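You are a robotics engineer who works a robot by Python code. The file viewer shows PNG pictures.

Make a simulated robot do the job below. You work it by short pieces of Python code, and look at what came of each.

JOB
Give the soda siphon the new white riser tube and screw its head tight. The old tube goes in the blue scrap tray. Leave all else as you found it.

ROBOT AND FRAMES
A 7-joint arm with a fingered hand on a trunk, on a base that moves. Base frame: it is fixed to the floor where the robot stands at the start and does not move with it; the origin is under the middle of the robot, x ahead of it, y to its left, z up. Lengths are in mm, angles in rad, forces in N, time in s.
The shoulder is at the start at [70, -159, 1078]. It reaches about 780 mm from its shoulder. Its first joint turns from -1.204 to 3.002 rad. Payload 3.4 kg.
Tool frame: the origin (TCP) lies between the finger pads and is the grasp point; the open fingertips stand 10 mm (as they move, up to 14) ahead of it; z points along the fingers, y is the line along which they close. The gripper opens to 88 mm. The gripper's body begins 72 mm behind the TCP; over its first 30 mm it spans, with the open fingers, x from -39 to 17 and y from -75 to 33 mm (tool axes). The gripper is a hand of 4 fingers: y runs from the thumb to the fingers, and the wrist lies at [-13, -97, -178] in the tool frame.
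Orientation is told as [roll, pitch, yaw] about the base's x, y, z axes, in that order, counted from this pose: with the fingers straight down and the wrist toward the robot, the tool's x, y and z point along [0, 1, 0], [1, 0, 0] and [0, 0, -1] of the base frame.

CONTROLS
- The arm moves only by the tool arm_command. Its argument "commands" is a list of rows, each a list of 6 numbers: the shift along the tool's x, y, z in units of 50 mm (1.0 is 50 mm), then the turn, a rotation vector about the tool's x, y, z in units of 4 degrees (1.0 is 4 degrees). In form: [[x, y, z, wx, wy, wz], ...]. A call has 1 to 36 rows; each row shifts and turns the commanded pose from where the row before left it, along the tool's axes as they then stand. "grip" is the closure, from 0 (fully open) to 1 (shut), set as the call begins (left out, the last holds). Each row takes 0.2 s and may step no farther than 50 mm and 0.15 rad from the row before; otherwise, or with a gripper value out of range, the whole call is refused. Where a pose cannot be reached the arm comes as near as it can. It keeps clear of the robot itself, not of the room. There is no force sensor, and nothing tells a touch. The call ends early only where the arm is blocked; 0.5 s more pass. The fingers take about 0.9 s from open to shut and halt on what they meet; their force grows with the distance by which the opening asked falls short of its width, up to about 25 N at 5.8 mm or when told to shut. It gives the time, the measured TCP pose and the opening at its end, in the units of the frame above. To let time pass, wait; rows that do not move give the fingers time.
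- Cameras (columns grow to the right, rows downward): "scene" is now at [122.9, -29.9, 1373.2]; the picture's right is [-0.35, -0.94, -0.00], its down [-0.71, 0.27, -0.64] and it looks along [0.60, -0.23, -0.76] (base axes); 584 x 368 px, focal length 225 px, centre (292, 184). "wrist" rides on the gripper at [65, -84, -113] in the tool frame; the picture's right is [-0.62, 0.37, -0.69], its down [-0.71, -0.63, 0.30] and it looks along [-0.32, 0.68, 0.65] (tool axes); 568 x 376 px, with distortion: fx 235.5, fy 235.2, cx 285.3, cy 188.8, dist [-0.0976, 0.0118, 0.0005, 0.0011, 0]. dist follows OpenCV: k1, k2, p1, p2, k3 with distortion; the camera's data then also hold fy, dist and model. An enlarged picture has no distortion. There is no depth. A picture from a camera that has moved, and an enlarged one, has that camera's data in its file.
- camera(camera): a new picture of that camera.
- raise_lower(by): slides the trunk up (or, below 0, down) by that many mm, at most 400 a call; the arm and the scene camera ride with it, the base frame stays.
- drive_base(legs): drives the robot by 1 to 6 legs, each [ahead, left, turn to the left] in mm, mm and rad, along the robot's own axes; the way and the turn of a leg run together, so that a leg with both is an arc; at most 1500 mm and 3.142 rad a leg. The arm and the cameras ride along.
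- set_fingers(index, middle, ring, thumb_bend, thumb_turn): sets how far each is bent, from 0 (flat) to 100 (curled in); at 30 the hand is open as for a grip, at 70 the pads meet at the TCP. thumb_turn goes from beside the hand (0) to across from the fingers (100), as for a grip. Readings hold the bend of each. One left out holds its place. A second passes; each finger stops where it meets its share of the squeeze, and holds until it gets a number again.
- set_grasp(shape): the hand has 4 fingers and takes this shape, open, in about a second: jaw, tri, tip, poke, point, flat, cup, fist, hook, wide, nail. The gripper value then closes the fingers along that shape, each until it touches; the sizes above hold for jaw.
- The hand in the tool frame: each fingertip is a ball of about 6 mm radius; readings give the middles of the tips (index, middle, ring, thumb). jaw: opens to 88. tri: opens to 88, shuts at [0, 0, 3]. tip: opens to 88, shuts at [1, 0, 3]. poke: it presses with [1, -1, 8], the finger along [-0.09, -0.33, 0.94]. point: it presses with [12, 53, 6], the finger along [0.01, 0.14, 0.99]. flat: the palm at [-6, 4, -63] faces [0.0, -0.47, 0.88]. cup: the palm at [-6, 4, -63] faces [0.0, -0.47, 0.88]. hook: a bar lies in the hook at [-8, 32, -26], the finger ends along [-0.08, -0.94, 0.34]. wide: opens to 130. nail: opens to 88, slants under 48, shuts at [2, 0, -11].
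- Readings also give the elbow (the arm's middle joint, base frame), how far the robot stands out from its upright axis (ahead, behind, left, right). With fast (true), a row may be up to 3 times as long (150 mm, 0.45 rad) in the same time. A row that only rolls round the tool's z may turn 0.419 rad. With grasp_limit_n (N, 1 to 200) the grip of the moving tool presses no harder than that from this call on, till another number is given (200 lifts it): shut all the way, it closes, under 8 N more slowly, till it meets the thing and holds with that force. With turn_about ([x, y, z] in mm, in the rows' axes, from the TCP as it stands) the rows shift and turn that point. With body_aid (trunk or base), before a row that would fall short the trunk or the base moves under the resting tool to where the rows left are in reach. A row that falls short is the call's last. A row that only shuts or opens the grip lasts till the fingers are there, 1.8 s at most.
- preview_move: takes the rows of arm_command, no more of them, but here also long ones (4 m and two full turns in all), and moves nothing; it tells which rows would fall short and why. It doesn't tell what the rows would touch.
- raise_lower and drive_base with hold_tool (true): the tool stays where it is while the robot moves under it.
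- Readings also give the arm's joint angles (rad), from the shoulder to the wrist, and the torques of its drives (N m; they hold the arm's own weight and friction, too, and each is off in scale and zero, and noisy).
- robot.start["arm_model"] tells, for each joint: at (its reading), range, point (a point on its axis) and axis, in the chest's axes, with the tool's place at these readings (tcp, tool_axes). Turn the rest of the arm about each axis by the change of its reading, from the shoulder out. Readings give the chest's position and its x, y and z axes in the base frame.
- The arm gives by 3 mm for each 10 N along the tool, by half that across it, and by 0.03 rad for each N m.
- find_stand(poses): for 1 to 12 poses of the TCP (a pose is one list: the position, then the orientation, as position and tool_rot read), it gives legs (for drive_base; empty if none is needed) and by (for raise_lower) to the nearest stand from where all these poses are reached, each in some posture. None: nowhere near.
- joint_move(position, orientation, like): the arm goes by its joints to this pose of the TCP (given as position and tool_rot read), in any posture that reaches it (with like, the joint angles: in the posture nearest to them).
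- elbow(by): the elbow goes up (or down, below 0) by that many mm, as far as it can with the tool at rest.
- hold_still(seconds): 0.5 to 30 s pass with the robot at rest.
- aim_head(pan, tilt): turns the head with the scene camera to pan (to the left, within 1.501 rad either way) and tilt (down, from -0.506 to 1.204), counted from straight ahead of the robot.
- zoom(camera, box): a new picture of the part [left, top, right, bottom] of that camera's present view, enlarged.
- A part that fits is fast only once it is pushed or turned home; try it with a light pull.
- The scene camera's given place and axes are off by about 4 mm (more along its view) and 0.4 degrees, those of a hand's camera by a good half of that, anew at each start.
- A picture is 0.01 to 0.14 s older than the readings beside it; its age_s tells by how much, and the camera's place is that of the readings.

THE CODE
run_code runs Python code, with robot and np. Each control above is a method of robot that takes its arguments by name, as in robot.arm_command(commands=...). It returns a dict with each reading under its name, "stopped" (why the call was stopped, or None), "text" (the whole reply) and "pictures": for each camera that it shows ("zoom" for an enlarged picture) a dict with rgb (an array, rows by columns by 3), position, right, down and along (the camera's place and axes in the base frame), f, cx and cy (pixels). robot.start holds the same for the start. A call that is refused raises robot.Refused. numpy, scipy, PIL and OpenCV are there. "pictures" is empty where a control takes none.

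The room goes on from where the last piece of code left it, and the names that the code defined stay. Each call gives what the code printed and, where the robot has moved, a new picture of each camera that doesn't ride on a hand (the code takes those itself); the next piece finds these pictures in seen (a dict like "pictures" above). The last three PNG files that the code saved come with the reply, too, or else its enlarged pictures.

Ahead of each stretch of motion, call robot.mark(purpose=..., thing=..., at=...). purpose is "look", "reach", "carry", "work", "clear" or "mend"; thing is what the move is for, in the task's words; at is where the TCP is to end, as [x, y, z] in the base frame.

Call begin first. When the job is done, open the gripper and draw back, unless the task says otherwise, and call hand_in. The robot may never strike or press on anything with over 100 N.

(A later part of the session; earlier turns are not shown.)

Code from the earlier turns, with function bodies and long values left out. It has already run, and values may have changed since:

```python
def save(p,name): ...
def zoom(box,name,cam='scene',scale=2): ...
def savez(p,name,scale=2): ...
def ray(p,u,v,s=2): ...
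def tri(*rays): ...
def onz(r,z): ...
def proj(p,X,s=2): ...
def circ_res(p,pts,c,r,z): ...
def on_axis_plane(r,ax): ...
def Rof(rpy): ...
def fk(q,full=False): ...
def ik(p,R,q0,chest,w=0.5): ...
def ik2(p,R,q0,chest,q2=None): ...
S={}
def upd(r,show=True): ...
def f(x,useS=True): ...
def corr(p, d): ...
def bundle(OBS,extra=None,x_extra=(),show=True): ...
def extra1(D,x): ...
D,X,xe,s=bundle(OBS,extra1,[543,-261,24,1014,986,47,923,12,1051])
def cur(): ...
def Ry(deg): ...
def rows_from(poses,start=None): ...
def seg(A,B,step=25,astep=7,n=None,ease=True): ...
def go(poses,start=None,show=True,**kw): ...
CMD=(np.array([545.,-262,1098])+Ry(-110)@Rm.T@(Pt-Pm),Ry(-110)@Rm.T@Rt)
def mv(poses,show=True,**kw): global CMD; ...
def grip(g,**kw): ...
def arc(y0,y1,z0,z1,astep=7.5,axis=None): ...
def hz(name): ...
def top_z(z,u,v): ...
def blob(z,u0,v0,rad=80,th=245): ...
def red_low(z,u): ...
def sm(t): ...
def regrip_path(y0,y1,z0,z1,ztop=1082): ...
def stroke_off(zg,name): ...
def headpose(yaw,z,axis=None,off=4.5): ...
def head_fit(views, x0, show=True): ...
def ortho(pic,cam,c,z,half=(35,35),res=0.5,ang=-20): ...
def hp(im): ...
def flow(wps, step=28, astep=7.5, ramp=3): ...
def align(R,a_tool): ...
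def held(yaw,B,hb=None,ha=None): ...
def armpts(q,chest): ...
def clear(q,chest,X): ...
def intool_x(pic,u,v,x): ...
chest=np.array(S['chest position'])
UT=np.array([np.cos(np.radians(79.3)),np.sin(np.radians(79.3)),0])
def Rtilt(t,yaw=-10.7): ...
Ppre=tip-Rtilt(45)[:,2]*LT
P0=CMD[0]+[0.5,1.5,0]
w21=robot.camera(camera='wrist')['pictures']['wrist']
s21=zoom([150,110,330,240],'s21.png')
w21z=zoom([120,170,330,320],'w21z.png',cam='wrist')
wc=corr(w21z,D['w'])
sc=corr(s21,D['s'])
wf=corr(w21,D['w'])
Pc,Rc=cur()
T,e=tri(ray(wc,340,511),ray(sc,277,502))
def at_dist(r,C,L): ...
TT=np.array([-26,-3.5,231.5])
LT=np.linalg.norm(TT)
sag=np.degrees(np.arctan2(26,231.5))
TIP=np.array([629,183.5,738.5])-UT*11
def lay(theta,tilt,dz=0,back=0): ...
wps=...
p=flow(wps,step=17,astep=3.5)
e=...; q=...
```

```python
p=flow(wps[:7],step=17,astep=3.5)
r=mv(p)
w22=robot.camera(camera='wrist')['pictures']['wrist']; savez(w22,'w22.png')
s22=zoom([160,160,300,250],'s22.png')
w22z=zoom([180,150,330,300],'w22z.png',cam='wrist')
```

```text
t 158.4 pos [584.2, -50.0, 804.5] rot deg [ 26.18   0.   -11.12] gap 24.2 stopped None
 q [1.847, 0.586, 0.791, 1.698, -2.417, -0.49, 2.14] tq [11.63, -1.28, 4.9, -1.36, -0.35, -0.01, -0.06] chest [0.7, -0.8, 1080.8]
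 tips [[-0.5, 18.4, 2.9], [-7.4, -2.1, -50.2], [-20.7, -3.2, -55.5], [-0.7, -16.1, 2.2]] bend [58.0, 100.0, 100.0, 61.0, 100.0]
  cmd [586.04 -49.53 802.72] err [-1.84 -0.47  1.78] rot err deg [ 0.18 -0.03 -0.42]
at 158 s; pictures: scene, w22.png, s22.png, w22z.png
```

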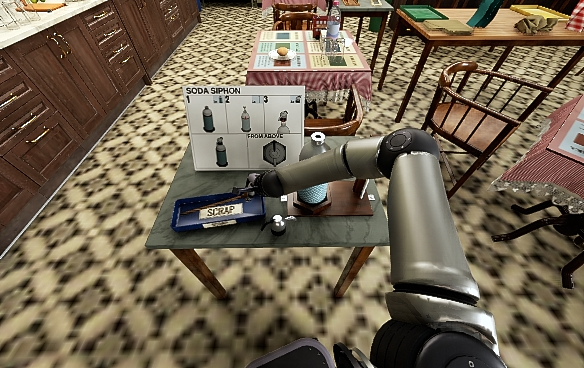

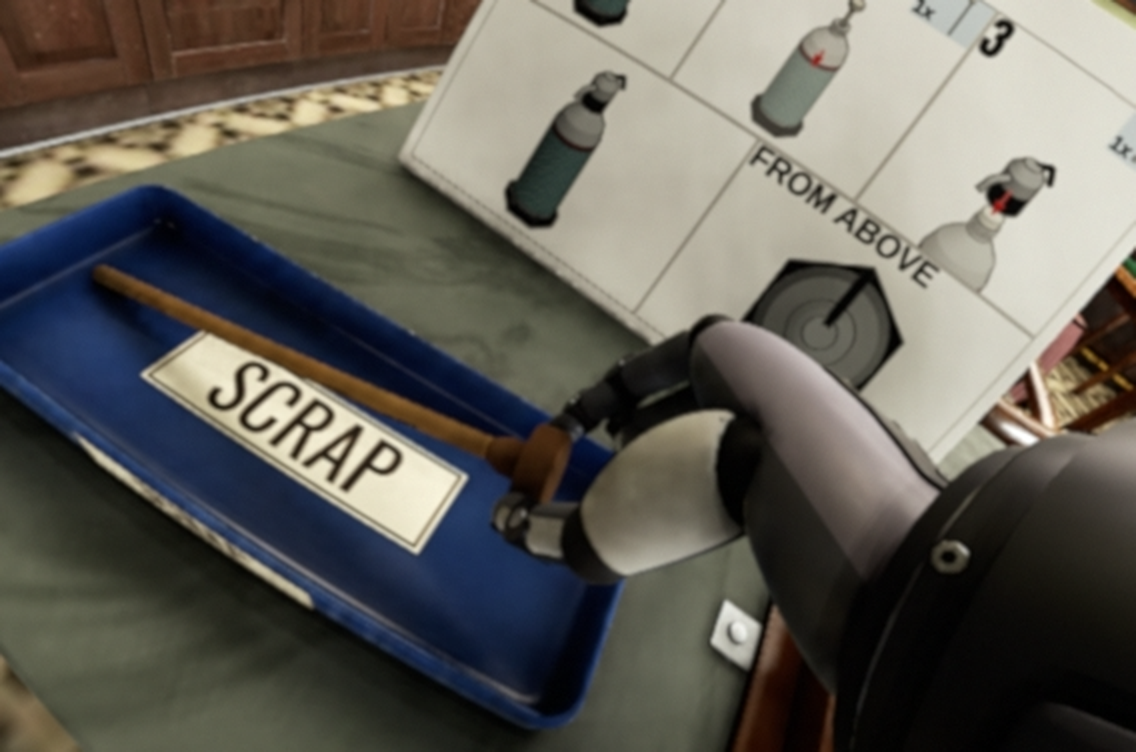

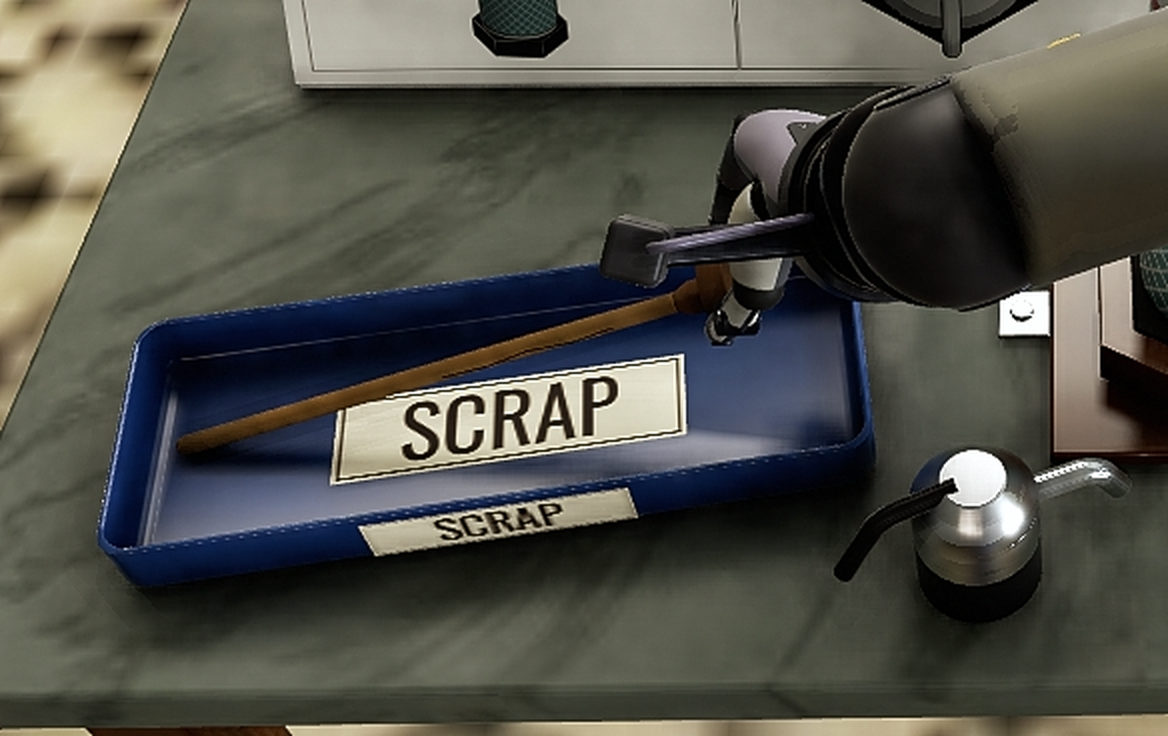

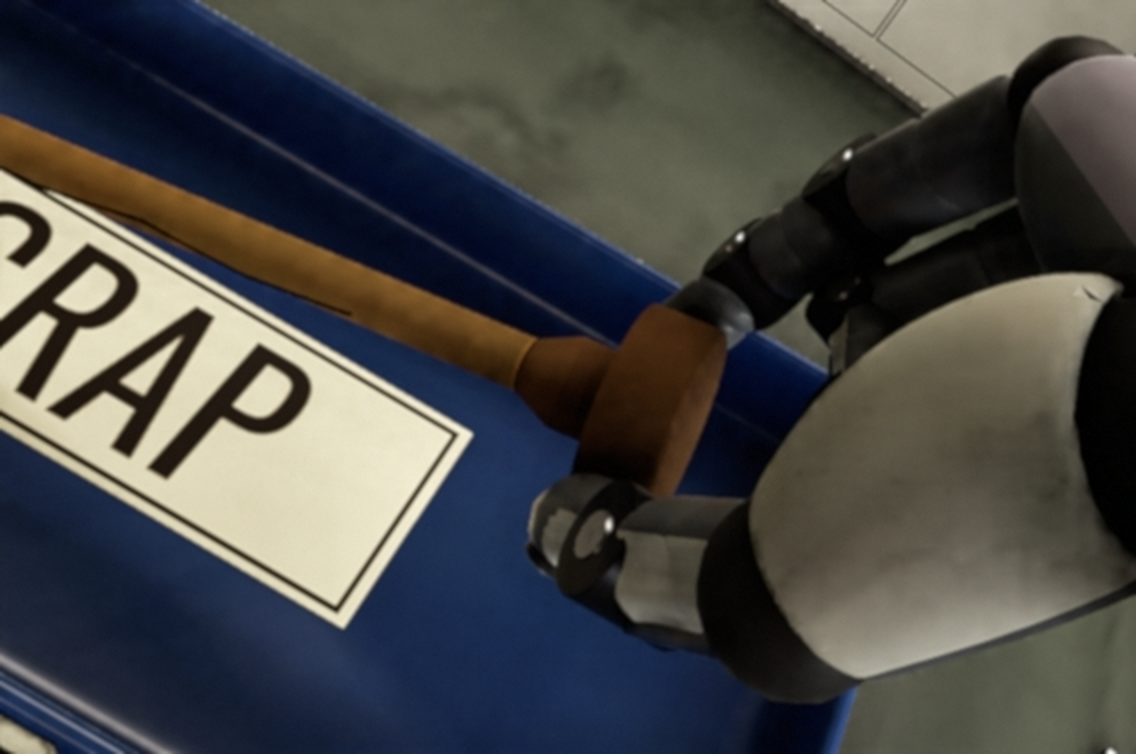

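```python
p=flow([CMD,lay(81,19,0,1.5),lay(86.6,14,0,1)],step=13,astep=3.5,ramp=2)
r=mv(p)
w23=zoom([130,130,330,300],'w23.png',cam='wrist')
robot.mark(purpose='clear',thing='old riser tube',at=[float(x) for x in CMD[0]+[0,0,80]])
r=grip(0.45)
w24=zoom([130,130,330,300],'w24.png',cam='wrist')
```

```text
t 160.2 pos [582.8, -56.9, 759.8] rot deg [ 14.21  -0.52 -11.12] gap 24.2 stopped None
 q [1.801, 0.436, 0.723, 1.607, -2.354, -0.6, 2.072] tq [8.29, -1.49, 1.52, 0.25, 0.26, 0.0, -0.18] chest [-0.4, -1.0, 1080.8]
 tips [[-0.5, 18.4, 2.9], [-7.4, -2.1, -50.2], [-20.7, -3.2, -55.5], [-0.7, -16.1, 2.2]] bend [58.0, 100.0, 100.0, 61.0, 100.0]
  cmd [583.62 -56.83 752.32] err [-0.82 -0.07  7.48] rot err deg [ 0.11 -0.55 -0.41]
t 161.7 pos [580.6, -56.9, 754.4] rot deg [ 13.98  -0.11 -11.12] gap 47.6 stopped None
 q [1.792, 0.433, 0.721, 1.604, -2.354, -0.6, 2.072] tq [12.9, 0.03, 4.68, -1.01, -0.33, 0.01, 0.01] chest [1.3, -0.3, 1080.3]
 tips [[0.0, 30.3, 3.3], [-7.1, -2.9, -39.8], [-20.3, -6.4, -47.3], [0.0, -31.0, 2.3]] bend [48.0, 93.0, 95.0, 48.0, 100.0]
at 162 s; pictures: scene, w23.png, w24.png
```

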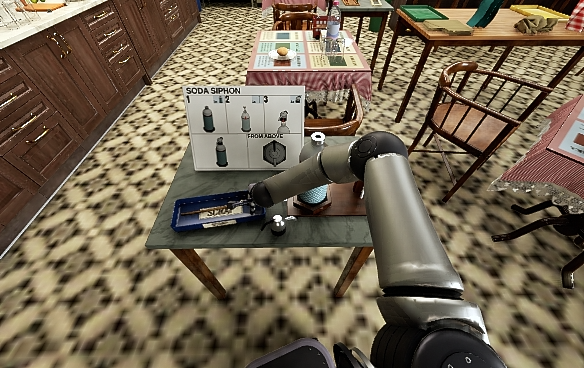

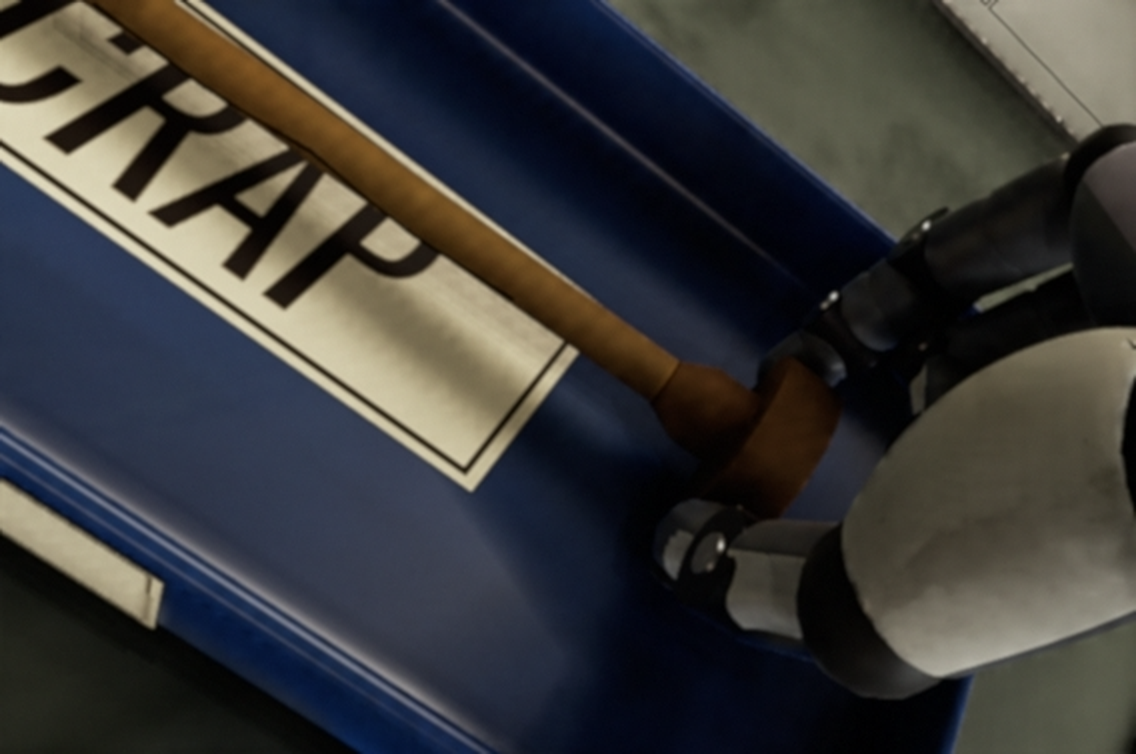

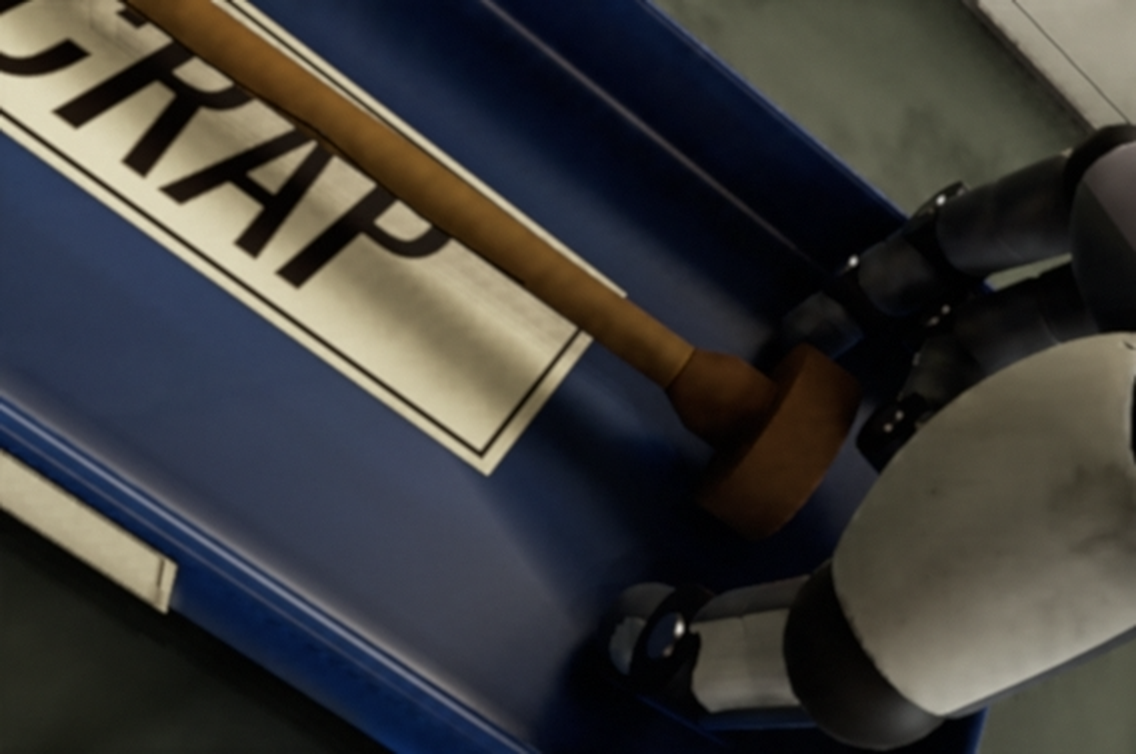

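```python
NT=np.array([467.8,-409.4,995.0])
wps=[CMD,(CMD[0]+[0,0,60],Rtilt(12)),(np.array([555,-85,960.]),Rtilt(5,0)),(np.array([515,-200,1075.]),Ry(25)),(np.array([478,-360,1075.]),Ry(62)),(NT+[1,0,36],Ry(70))]
p=flow(wps,step=34);print(len(p))
q=np.array(S['joint angles'])
for P,R in p[::2]+[p[-1]]:
    q,e=ik(P,R,q,chest);print(P,q,round(e,1),round(clear(q,chest,np.array([542,-261,1000]))),round(clear(q,chest,np.array([468,-409,995]))))
pv=robot.preview_move(commands=rows_from(p,CMD))['text'];print(pv)
p2=flow([p[-1],(NT+[0,0,260],Ry(70)),(np.array([542,-261,1260.]),Ry(70)),(np.array([542,-261,1016.]),Ry(70))],step=45,astep=8,ramp=1)
def preview_long(wp):
    t=robot.preview_move(commands=rows_from(wp,CMD))['text']; print(t); return t
t=preview_long(wps[1:]+[(NT,Ry(70)),(NT+[0,0,260],Ry(70)),(np.array([542,-261,1265.]),Ry(70)),(np.array([542,-261,1016.]),Ry(70))])
```

```text
22
[583.62 -56.83 760.68] [ 1.82  0.43  0.71  1.61 -2.31 -0.59  2.04] 0.0 160 231
[583.62 -56.83 802.51] [ 1.95  0.44  0.7   1.67 -2.16 -0.62  1.93] 0.0 166 247
[577.67 -61.62 868.78] [ 2.12  0.48  0.72  1.74 -1.93 -0.68  1.69] 0.0 184 271
[562.46 -76.01 932.29] [ 2.28  0.58  0.76  1.81 -1.72 -0.75  1.38] 0.0 206 288
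[ 546.8  -100.65  992.27] [ 2.39  0.71  0.83  1.83 -1.54 -0.85  1.03] 0.0 231 299
[ 532.52 -140.82 1043.63] [ 2.47  0.87  0.89  1.81 -1.38 -0.96  0.64] 0.0 256 301
[ 516.05 -196.33 1074.85] [ 2.5   1.04  0.96  1.74 -1.23 -1.09  0.19] 0.0 275 291
[ 500.06 -258.26 1075.  ] [ 2.46  1.18  1.02  1.61 -1.06 -1.22 -0.31] 0.0 284 264
[ 486.27 -320.02 1075.  ] [ 2.4   1.22  1.06  1.38 -0.9  -1.43 -0.77] 0.0 309 253
[ 473.64 -382.36 1063.59] [ 2.31  1.19  1.08  1.09 -0.81 -1.65 -1.17] 0.0 336 247
[ 469.41 -405.8  1035.57] [ 2.24  1.2   1.06  1.02 -0.8  -1.68 -1.33] 0.0 332 230
[ 468.8 -409.4 1031. ] [ 2.23  1.2   1.06  1.   -0.79 -1.68 -1.35] 0.0 332 227
every row is in reach
fingertips at the last pose, as now bent (base frame): [[475.0, -381.0, 1030.0], [470.0, -414.0, 1073.0], [482.0, -422.0, 1080.0], [454.0, -438.0, 1031.0]]
would fall short: row 7, 8, 9 (row 7: joint 6 at its end (1 is at the shoulder); short by 93.0 mm and 0.0 rad; another posture of the arm reaches the last pose; with body_aid the robot looks for a place from which the rows are in reach)
fingertips at the last pose, as now bent (base frame): [[549.0, -233.0, 1014.0], [544.0, -266.0, 1057.0], [557.0, -274.0, 1064.0], [528.0, -290.0, 1015.0]]
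at 162 s; pictures: scene
```

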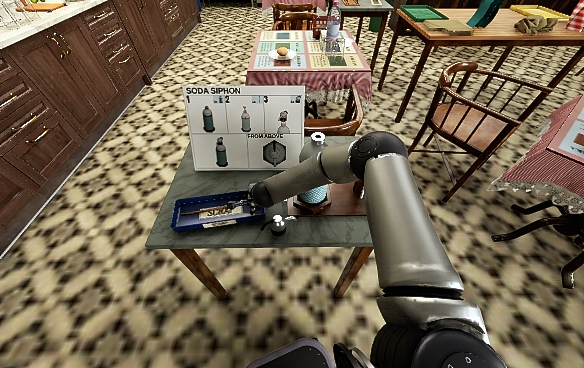

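```python
for yaw in (-20,0,20,35,45,55):
    print('yaw',yaw)
    wp=wps[1:4]+[(NT+[0,0,60],Ry(yaw)),(NT,Ry(yaw)),(NT+[0,0,250],Ry(yaw)),(np.array([542,-261,1258.]),Ry(yaw)),(np.array([542,-261,1016.]),Ry(yaw))]
    print(robot.preview_move(commands=rows_from(wp,CMD))['text'].split('\n')[0])
for dz in (0,100,135):
  for yaw in (0,20,45,70):
    o=[]
    for P in (NT,NT+[0,0,250],np.array([542,-261,1258.])):
        q,e=ik(P,Ry(yaw),np.array([2.3,0.9,1.0,1.0,-0.8,-1.6,-1.0]),chest+[0,0,dz]); o.append((round(q[3],2),round(q[5],2),round(e,1)))
    print(dz,yaw,[tuple(float(x) for x in t) for t in o])
```

```text
yaw -20
every row is in reach
yaw 0
every row is in reach
yaw 20
every row is in reach
yaw 35
every row is in reach
yaw 45
would fall short: row 6 (row 6: joint 6 at its end (1 is at the shoulder); short by 13.0 mm and 0.0 rad; another posture of the arm reaches the last pose; with body_aid the robot looks for a place from which the rows are in reach)
yaw 55
would fall short: row 6, 7 (row 6: joint 6 at its end (1 is at the shoulder); short by 37.0 mm and 0.0 rad; another posture of the arm reaches the last pose; with body_aid the robot looks for a place from which the rows are in reach)
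0 0 [(1.75, -1.25, 0.0), (1.0, -1.58, 0.0), (0.98, -1.43, 0.0)]
0 20 [(1.6, -1.25, 0.0), (0.77, -1.67, 0.0), (0.83, -1.5, 0.0)]
0 45 [(1.36, -1.36, 0.0), (0.2, -1.98, 8.7), (0.2, -1.83, 0.6)]
0 70 [(1.08, -1.59, 0.0), (0.43, -1.99, 42.3), (0.2, -1.98, 30.0)]
100 0 [(1.8, -0.98, 0.0), (1.43, -1.51, 0.0), (1.43, -1.25, 0.0)]
100 20 [(1.65, -0.98, 0.0), (1.27, -1.52, 0.0), (1.32, -1.25, 0.0)]
100 45 [(1.42, -1.12, 0.0), (0.98, -1.66, 0.0), (1.09, -1.41, 0.0)]
100 70 [(1.15, -1.37, 0.0), (0.52, -1.98, 0.0), (0.71, -1.72, 0.0)]
135 0 [(1.79, -0.86, 0.0), (1.53, -1.47, 0.0), (1.53, -1.21, 0.0)]
135 20 [(1.65, -0.86, 0.0), (1.37, -1.47, 0.0), (1.43, -1.19, 0.0)]
135 45 [(1.41, -1.02, 0.0), (1.11, -1.59, 0.0), (1.21, -1.32, 0.0)]
135 70 [(1.14, -1.3, 0.0), (0.75, -1.86, 0.0), (0.89, -1.61, 0.0)]
at 162 s; pictures: scene
```

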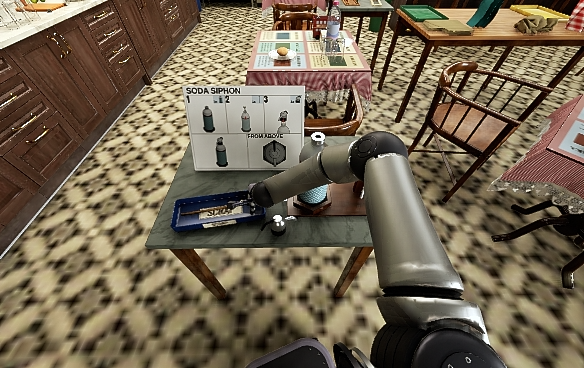

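```python
wps=[CMD,(CMD[0]+[0,0,60],Rtilt(12)),(np.array([555,-85,960.]),Rtilt(5,-3)),(np.array([515,-200,1072.]),Ry(16)),(np.array([478,-360,1072.]),Ry(44)),(NT+[1.5,0,32],Ry(50))]
p=flow(wps,step=34)
t=preview_long(wps[1:]+[(NT,Ry(50)),(NT+[0,0,40],Ry(50)),(NT+[0,0,255],Ry(20)),(np.array([542,-261,1262.]),Ry(20)),(np.array([542,-261,1016.]),Ry(20))])
if 'every row is in reach' in t:
    robot.mark(purpose='reach',thing='new white riser tube',at=[float(x) for x in NT])
    r=mv(p)
    w25=zoom([170,160,330,320],'w25.png',cam='wrist')
    s25=zoom([355,105,415,175],'s25.png')
    t25=zoom([160,160,300,250],'t25.png')
```

```text
every row is in reach
fingertips at the last pose, as now bent (base frame): [[567.0, -251.0, 1014.0], [538.0, -269.0, 1057.0], [540.0, -283.0, 1064.0], [510.0, -271.0, 1015.0]]
t 166.6 pos [465.0, -408.6, 1029.5] rot deg [ 0.06 -0.11 49.33] gap 47.9 stopped None
 q [2.56, 1.339, 0.784, 1.288, -0.906, -1.431, -0.955] tq [7.42, -8.82, 5.59, 0.04, 0.22, 0.29, 0.06] chest [-0.3, -2.9, 1078.5]
 tips [[0.0, 30.3, 3.3], [-7.1, -2.9, -39.8], [-21.1, -6.3, -45.8], [0.0, -31.0, 2.3]] bend [48.0, 93.0, 95.0, 48.0, 100.0]
  cmd [ 469.3 -409.4 1027. ] err [-4.3  0.8  2.5] rot err deg [ 0.12 -0.03 -0.67]
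at 167 s; pictures: scene, w25.png, s25.png, t25.png
```

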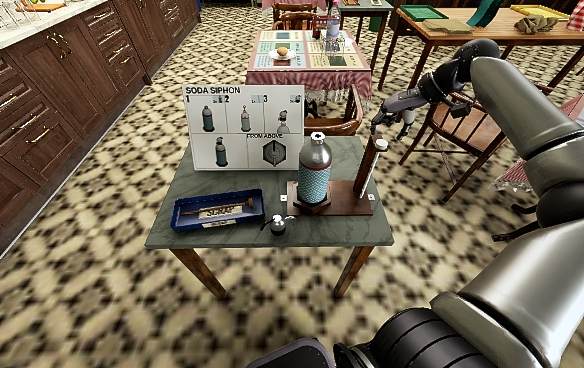

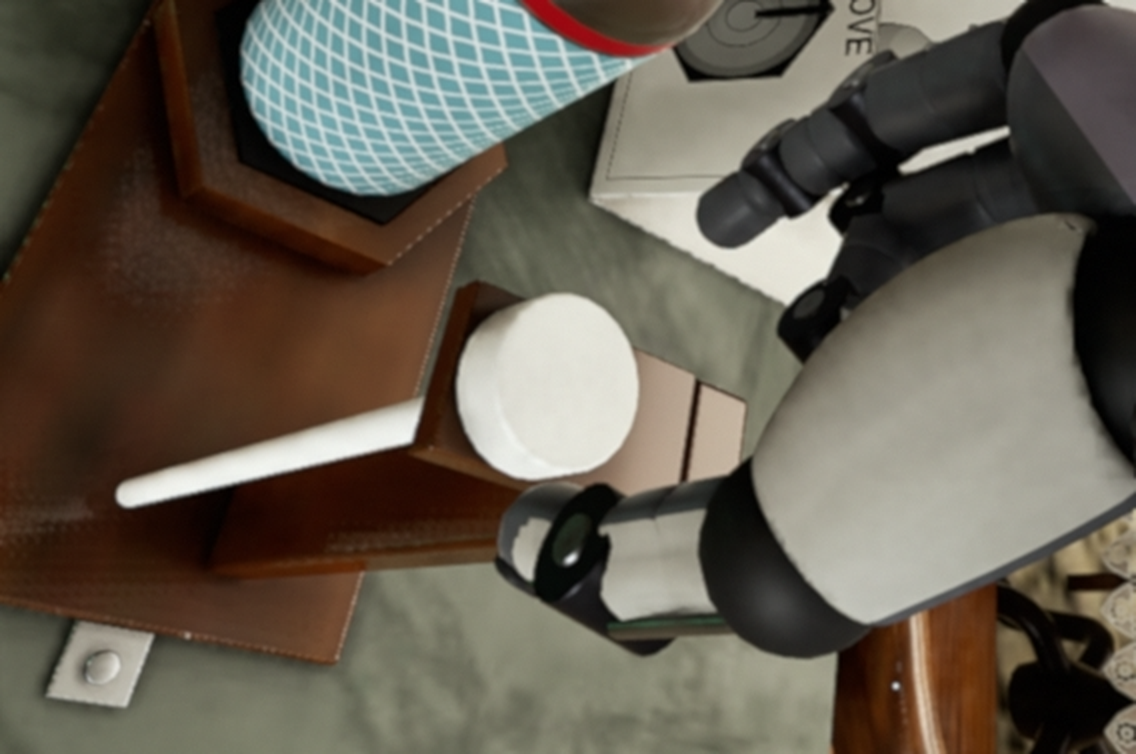

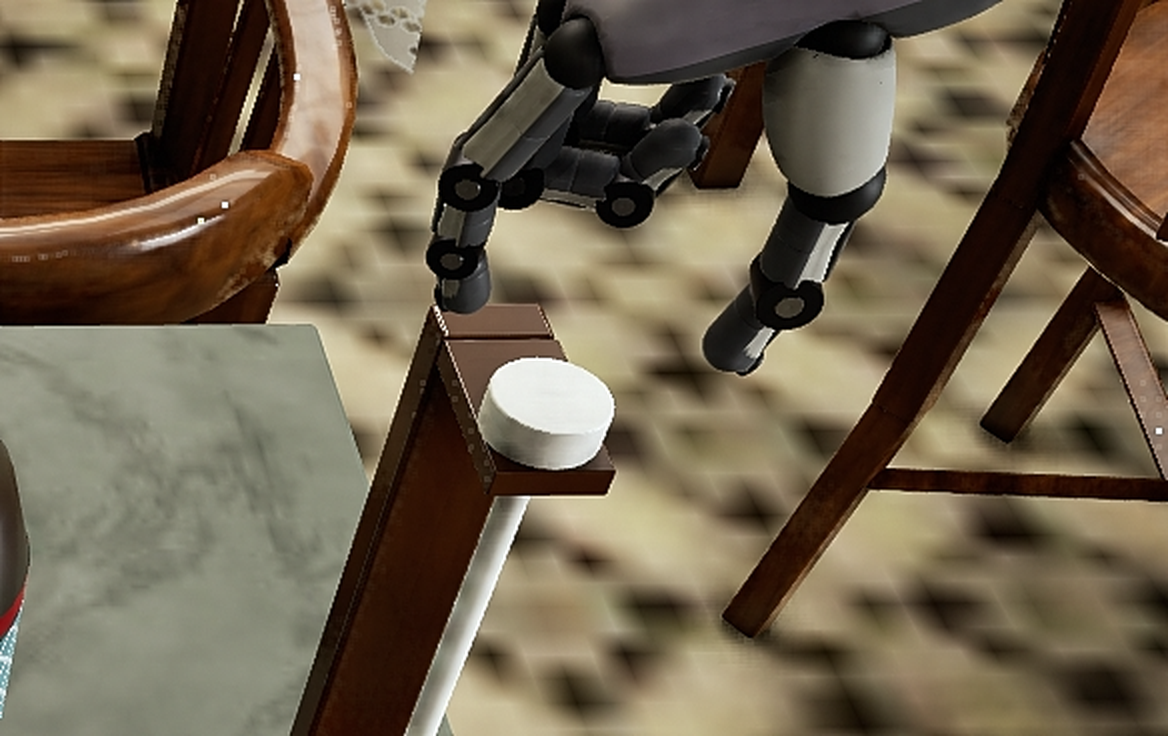

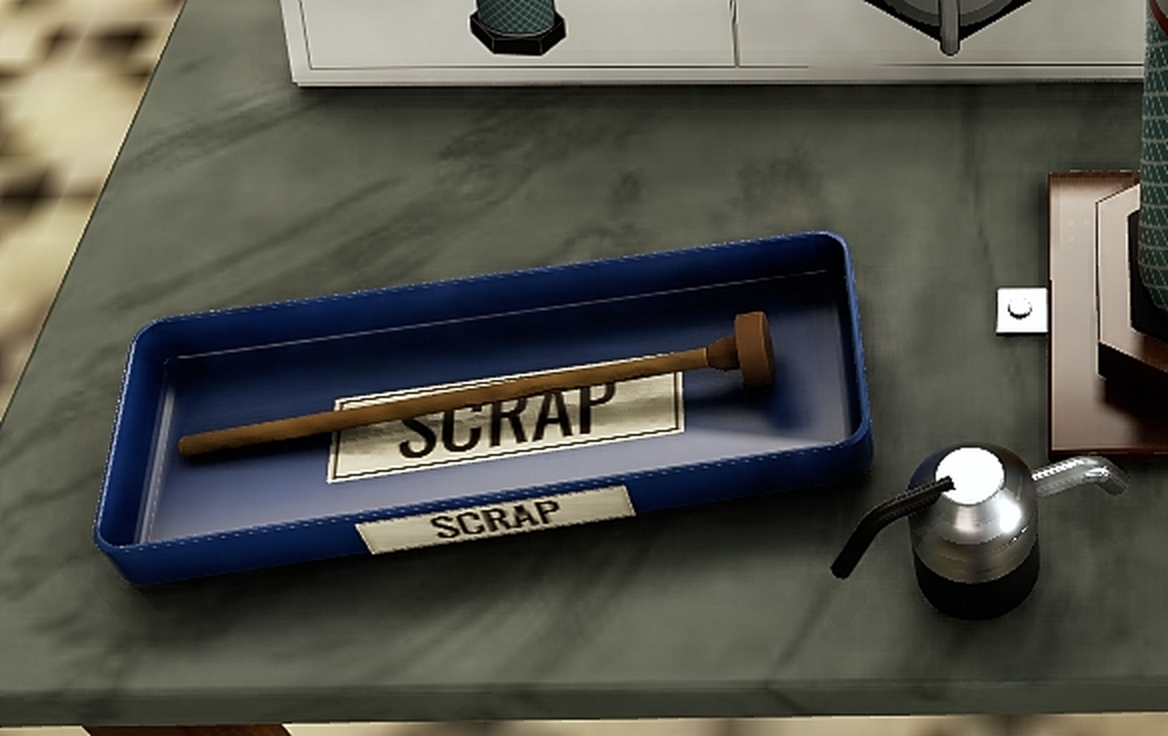

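```python
wc=corr(w25,D['w']); sc=corr(s25,D['s']); Pc,Rc=cur()
Xc,e=tri(ray(wc,564,381),ray(sc,552,396)); print(Xc,e,Rc.T@(Xc-Pc),onz(ray(wc,564,381),995),onz(ray(sc,552,396),995))
CMD=cur()
Pg=np.array([(Xc[0]+NT[0])/2,(Xc[1]+NT[1])/2,994.5])-Ry(50)[:,1]*0.8
print(Pg)
r=mv(flow([CMD,(Pg+[0,0,12],Ry(50)),(Pg,Ry(50))],step=12,ramp=2))
w26=zoom([200,170,330,320],'w26.png',cam='wrist')
s26=zoom([360,120,410,170],'s26.png')
```

```text
[ 468.37 -410.4   994.59] [0.3, 0.3] [-3.77  0.76 34.91] [ 467.68 -410.52  995.  ] [ 468.43 -410.14  995.  ]
[ 467.57 -410.52  994.5 ]
t 168.1 pos [468.4, -411.3, 993.0] rot deg [ 0.23  0.   50.42] gap 47.9 stopped None
 q [2.501, 1.363, 0.752, 1.309, -0.892, -1.36, -1.018] tq [6.81, -8.43, 5.6, -0.05, 0.31, 0.29, -0.05] chest [-0.3, -2.8, 1078.5]
 tips [[0.0, 30.3, 3.3], [-7.1, -2.9, -39.8], [-21.1, -6.3, -45.8], [0.0, -31.0, 2.3]] bend [48.0, 93.0, 95.0, 48.0, 100.0]
  cmd [ 467.57 -410.52  994.5 ] err [ 0.83 -0.78 -1.5 ] rot err deg [0.15 0.18 0.42]
at 168 s; pictures: scene, w26.png, s26.png
```

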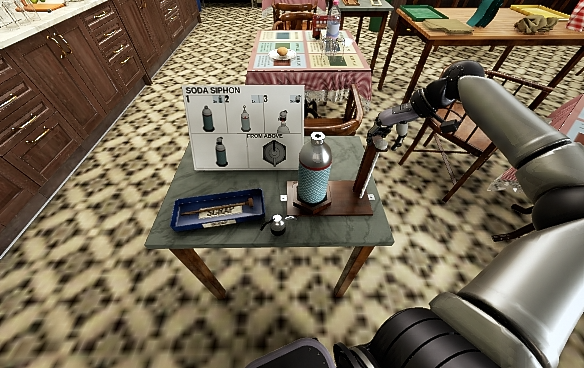

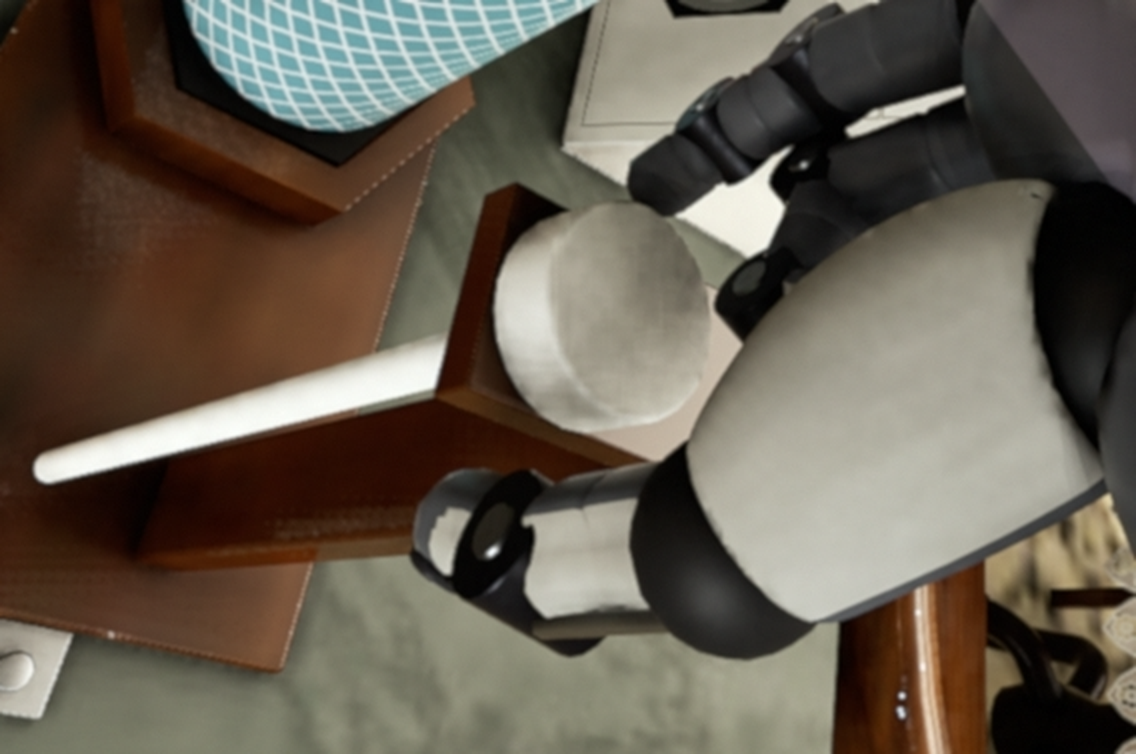

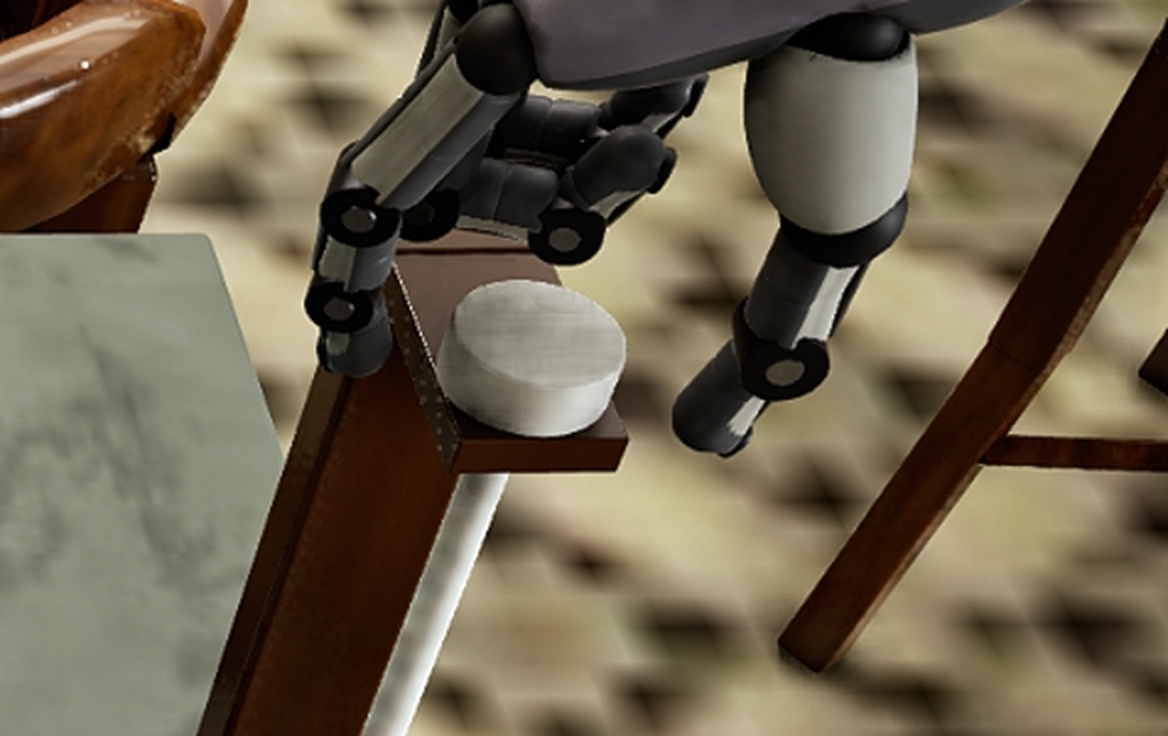

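```python
wc=corr(w26,D['w']); sc=corr(s26,D['s']); Pc,Rc=cur()
Xc,e=tri(ray(wc,631,313),ray(sc,540,335)); ct=Rc.T@(Xc-Pc); print(Xc,e,ct,Rc.T@(onz(ray(wc,631,313),995)-Pc))
d=np.array([np.clip(ct[0],-2,2),np.clip(ct[1]-0.8,-2,2),-1.5]); print(d)
r=mv([(CMD[0]+CMD[1]@d,CMD[1])])
r=grip(1.0,grasp_limit_n=14)
w27=zoom([200,170,330,320],'w27.png',cam='wrist')
print(r['finger_gap'])
if 22<r['finger_gap']<28:
    robot.mark(purpose='carry',thing='new white riser tube',at=[542,-261,1016])
    r=mv([(CMD[0]+[0,0,z],CMD[1]) for z in (3,8,16,27,36,40)])
w28=zoom([200,170,330,320],'w28.png',cam='wrist')
s28=zoom([360,105,420,165],'s28.png')
```

```text
[ 469.37 -411.02  994.19] [0.4, 0.4] [-0.56  0.83 -1.19] [-0.46  0.61 -2.  ]
[-0.56  0.03 -1.5 ]
t 168.6 pos [468.8, -410.2, 993.7] rot deg [ 0.06 -0.06 50.25] gap 47.9 stopped None
 q [2.501, 1.36, 0.752, 1.304, -0.888, -1.361, -1.019] tq [6.62, -9.24, 5.88, -0.78, 0.41, 0.17, -0.02] chest [-0.3, -2.8, 1078.5]
 tips [[0.0, 30.3, 3.3], [-7.1, -2.9, -39.8], [-21.1, -6.3, -45.8], [0.0, -31.0, 2.3]] bend [48.0, 93.0, 95.0, 48.0, 100.0]
  cmd [ 468.02 -410.86  996.  ] err [ 0.78  0.66 -2.3 ] rot err deg [0.08 0.01 0.25]
t 170.3 pos [467.2, -411.1, 996.1] rot deg [ 0.06 -0.17 50.36] gap 27.1 stopped None
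 q [2.503, 1.36, 0.754, 1.302, -0.888, -1.363, -1.019] tq [5.68, -8.35, 4.98, -0.59, 0.13, 0.1, -0.05] chest [-0.4, -1.9, 1077.9]
 tips [[0.9, 18.5, 2.7], [-7.4, -2.7, -43.0], [-20.7, -6.2, -48.9], [-0.2, -15.4, 1.7]] bend [58.0, 95.0, 97.0, 59.0, 100.0]
27.1
t 172.1 pos [468.3, -413.3, 1034.0] rot deg [ 0.17 -0.06 50.31] gap 26.1 stopped None
 q [2.546, 1.306, 0.773, 1.239, -0.866, -1.442, -0.997] tq [7.69, -9.25, 5.74, -0.09, 0.25, 0.23, 0.05] chest [-1.0, -2.0, 1079.2]
 tips [[0.9, 18.5, 2.7], [-6.6, -2.4, -49.4], [-21.8, -4.6, -55.2], [-0.2, -16.4, 2.5]] bend [58.0, 100.0, 100.0, 60.0, 100.0]
  cmd [ 468.02 -410.86 1036.  ] err [ 0.28 -2.44 -2.  ] rot err deg [0.15 0.1  0.31]
at 172 s; pictures: scene, w27.png, w28.png, s28.png
```

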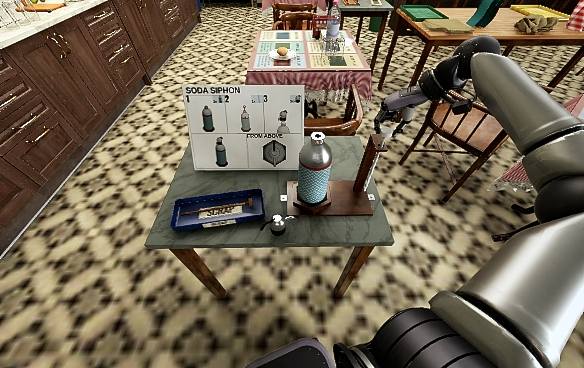

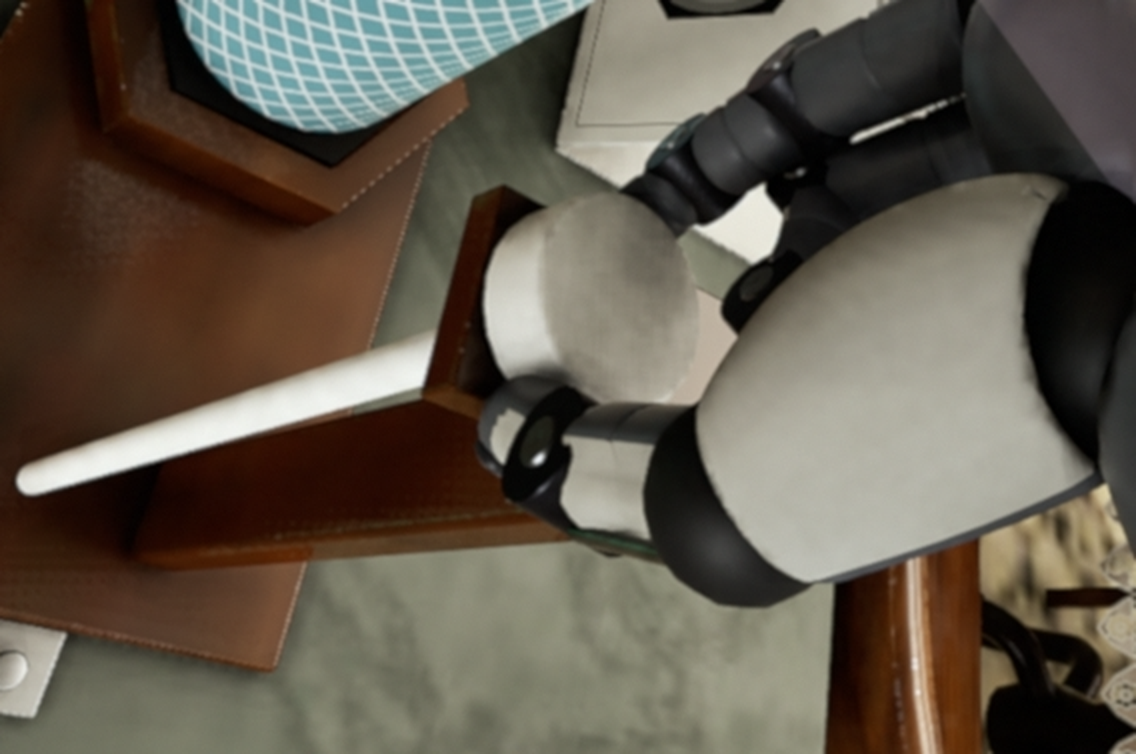

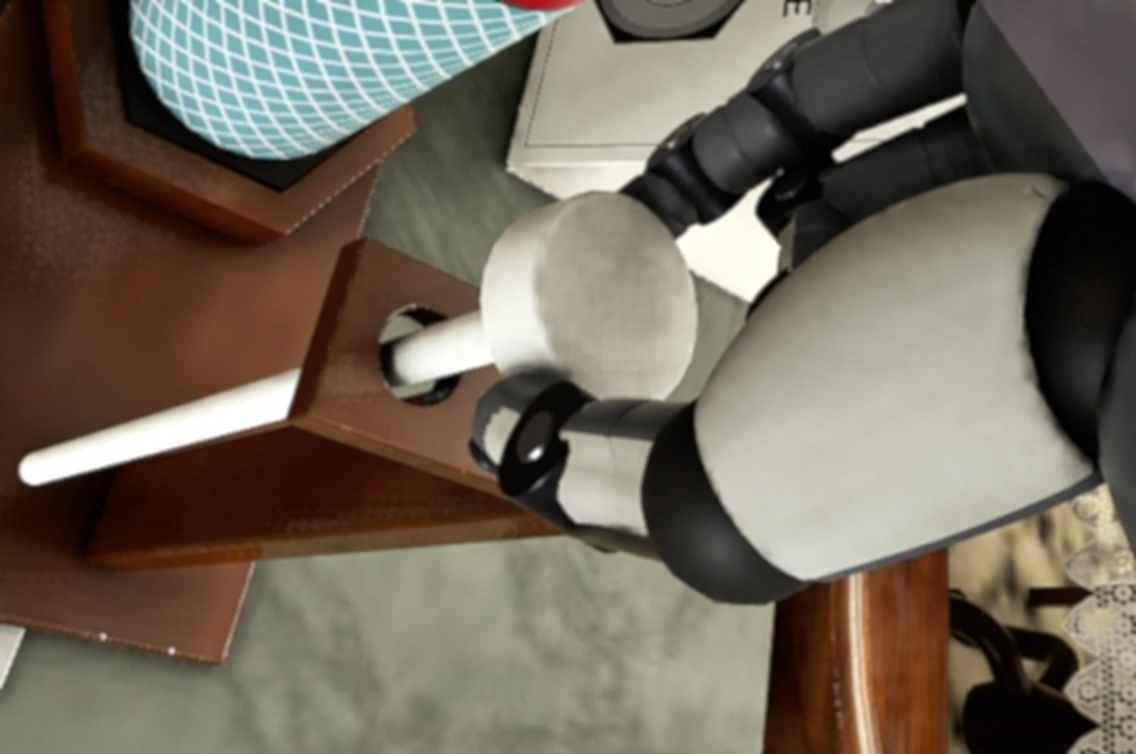

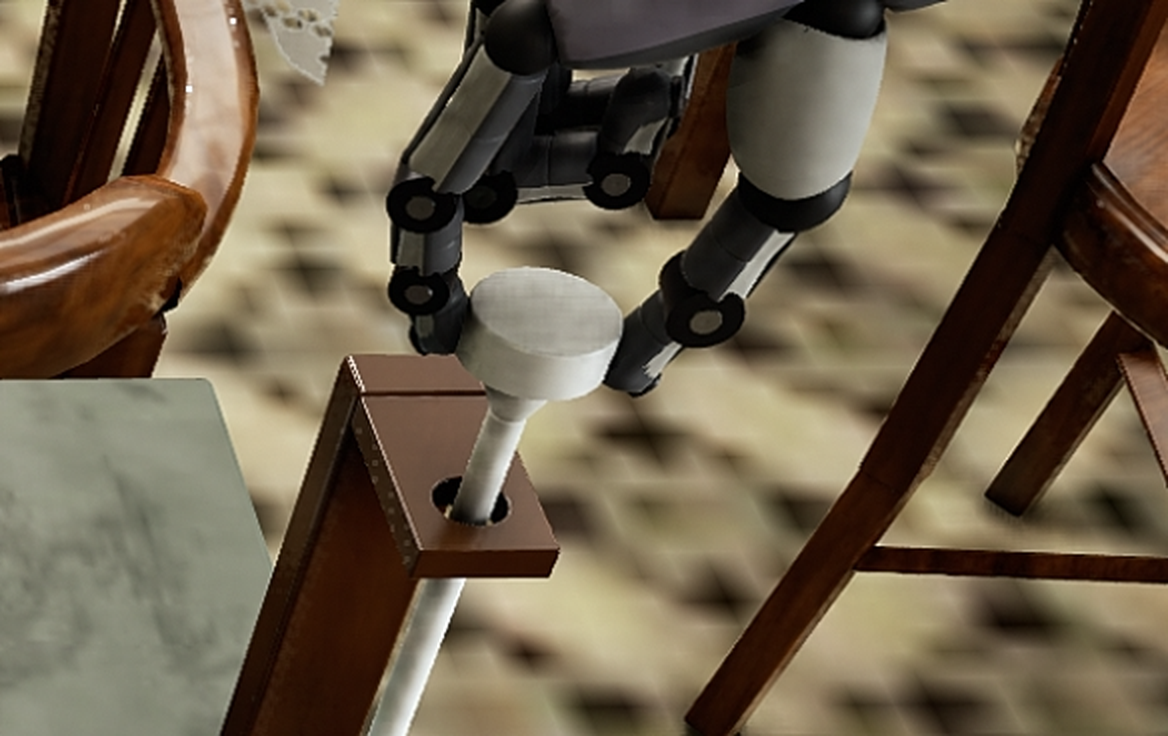

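```python
s28b=zoom([345,160,395,210],'s28b.png')
wc=corr(w28,D['w']); sc=corr(s28,D['s']); Pc,Rc=cur()
Xc,e=tri(ray(wc,616,300),ray(sc,546,312)); CT=Rc.T@(Xc-Pc); print('cap top',Xc,e,CT)
print('stand hole',tri(ray(wc,421,354),ray(sc,471,500)))
X=at_dist(ray(wc,33,470),Xc,235.5); print('tip',X,Rc.T@(X-Pc))
wc0=corr(w26,D['w']); print('before',at_dist(ray(wc0,49,468),np.array([468.5,-410.5,994.6]),235.5))
```

```text
cap top [ 468.49 -410.32 1033.84] [0.6, 0.6] [1.76 2.42 0.17]
stand hole (array([ 468.81, -410.13,  984.83]), [0.5, 0.5])
tip [ 466.06 -412.32  798.36] [  1.64  -0.91 235.64]
before [ 468.68 -410.88  759.1 ]
at 172 s; pictures: s28b.png
```

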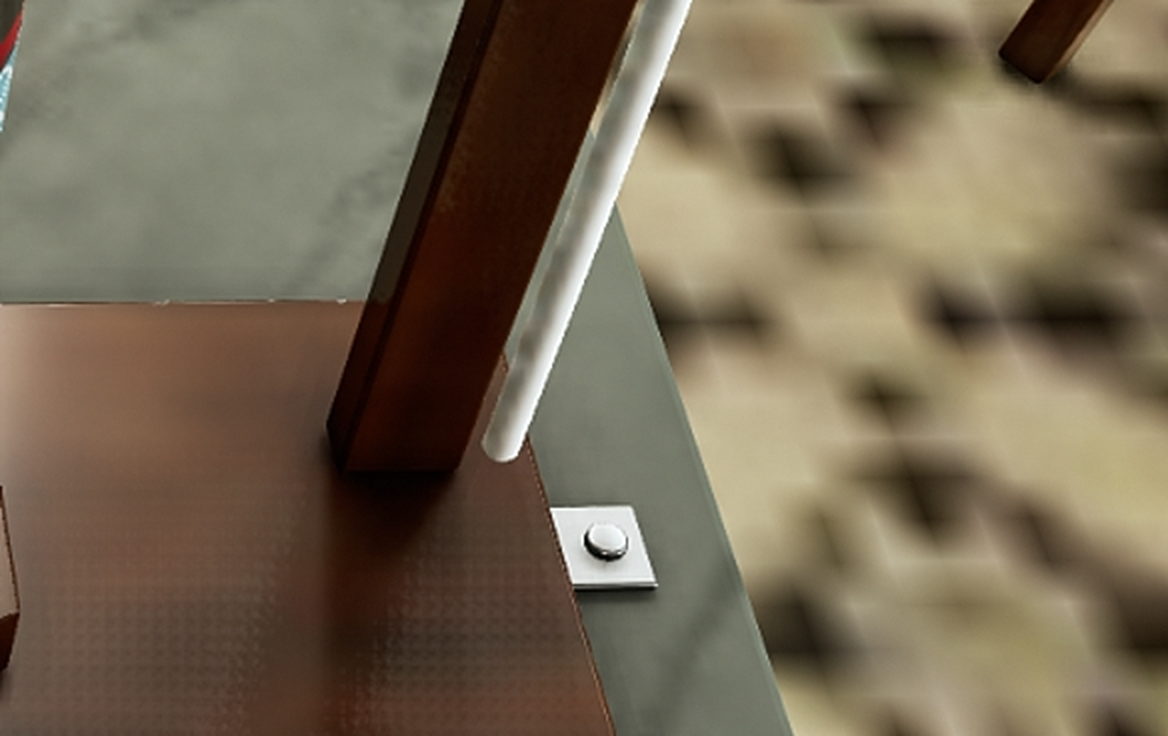

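```python
sb=corr(s28b,D['s']); X2,e=tri(ray(wc,33,470),ray(sb,500,449)); print(X2,e,Rc.T@(X2-Pc))
TB=(Rc.T@(X-Pc)+Rc.T@(X2-Pc))/2; TB[2]=235.6; TA=(CT-TB)/np.linalg.norm(CT-TB); print(TB,TA*57.3)
CMD=cur()
def tub(yaw,B): return held(yaw,B,TB,TA)
SH=np.array([468.7,-410.2]); HO=np.array([542.0,-261.2])
wps=[CMD,tub(47,[*SH,830]),tub(24,[*SH,965]),tub(20,[*SH,1008]),tub(20,[478,-391,1028]),tub(20,[532,-281,1028]),tub(20,[*HO,1017])]
p=flow(wps,step=25,astep=6,ramp=3); print(len(p))
pv=robot.preview_move(commands=rows_from(p,CMD))['text'];print(pv)
if 'every row is in reach' in pv:
    r=mv(p)
    w29=zoom([130,220,230,320],'w29.png',cam='wrist')
    s29=zoom([295,105,345,155],'s29.png')
    w29b=zoom([150,170,330,320],'w29b.png',cam='wrist')
```

```text
[ 466.51 -412.22  796.88] [0.0, 0.0] [  1.36  -0.56 237.13]
[  1.5   -0.73 235.6 ] [  0.06   0.77 -57.29]
19
every row is in reach
fingertips at the last pose, as now bent (base frame): [[557.0, -253.0, 1250.0], [540.0, -268.0, 1301.0], [542.0, -282.0, 1307.0], [524.0, -266.0, 1250.0]]
t 176.3 pos [541.4, -261.8, 1254.2] rot deg [-0.11 -0.57 19.82] gap 25.9 stopped None
 q [2.604, 0.651, 0.901, 0.888, -0.853, -1.452, -0.201] tq [9.29, -5.1, 3.66, -1.77, 0.11, 0.53, 0.08] chest [-0.3, -1.5, 1076.7]
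 tips [[-0.4, 19.1, 3.3], [-6.6, -2.4, -49.4], [-21.8, -4.6, -55.2], [0.0, -17.2, 2.1]] bend [58.0, 100.0, 100.0, 60.0, 100.0]
  cmd [ 540.33 -263.68 1252.59] err [1.07 1.88 1.61] rot err deg [-0.23  0.12 -0.18]
at 176 s; pictures: scene, w29.png, s29.png, w29b.png
```

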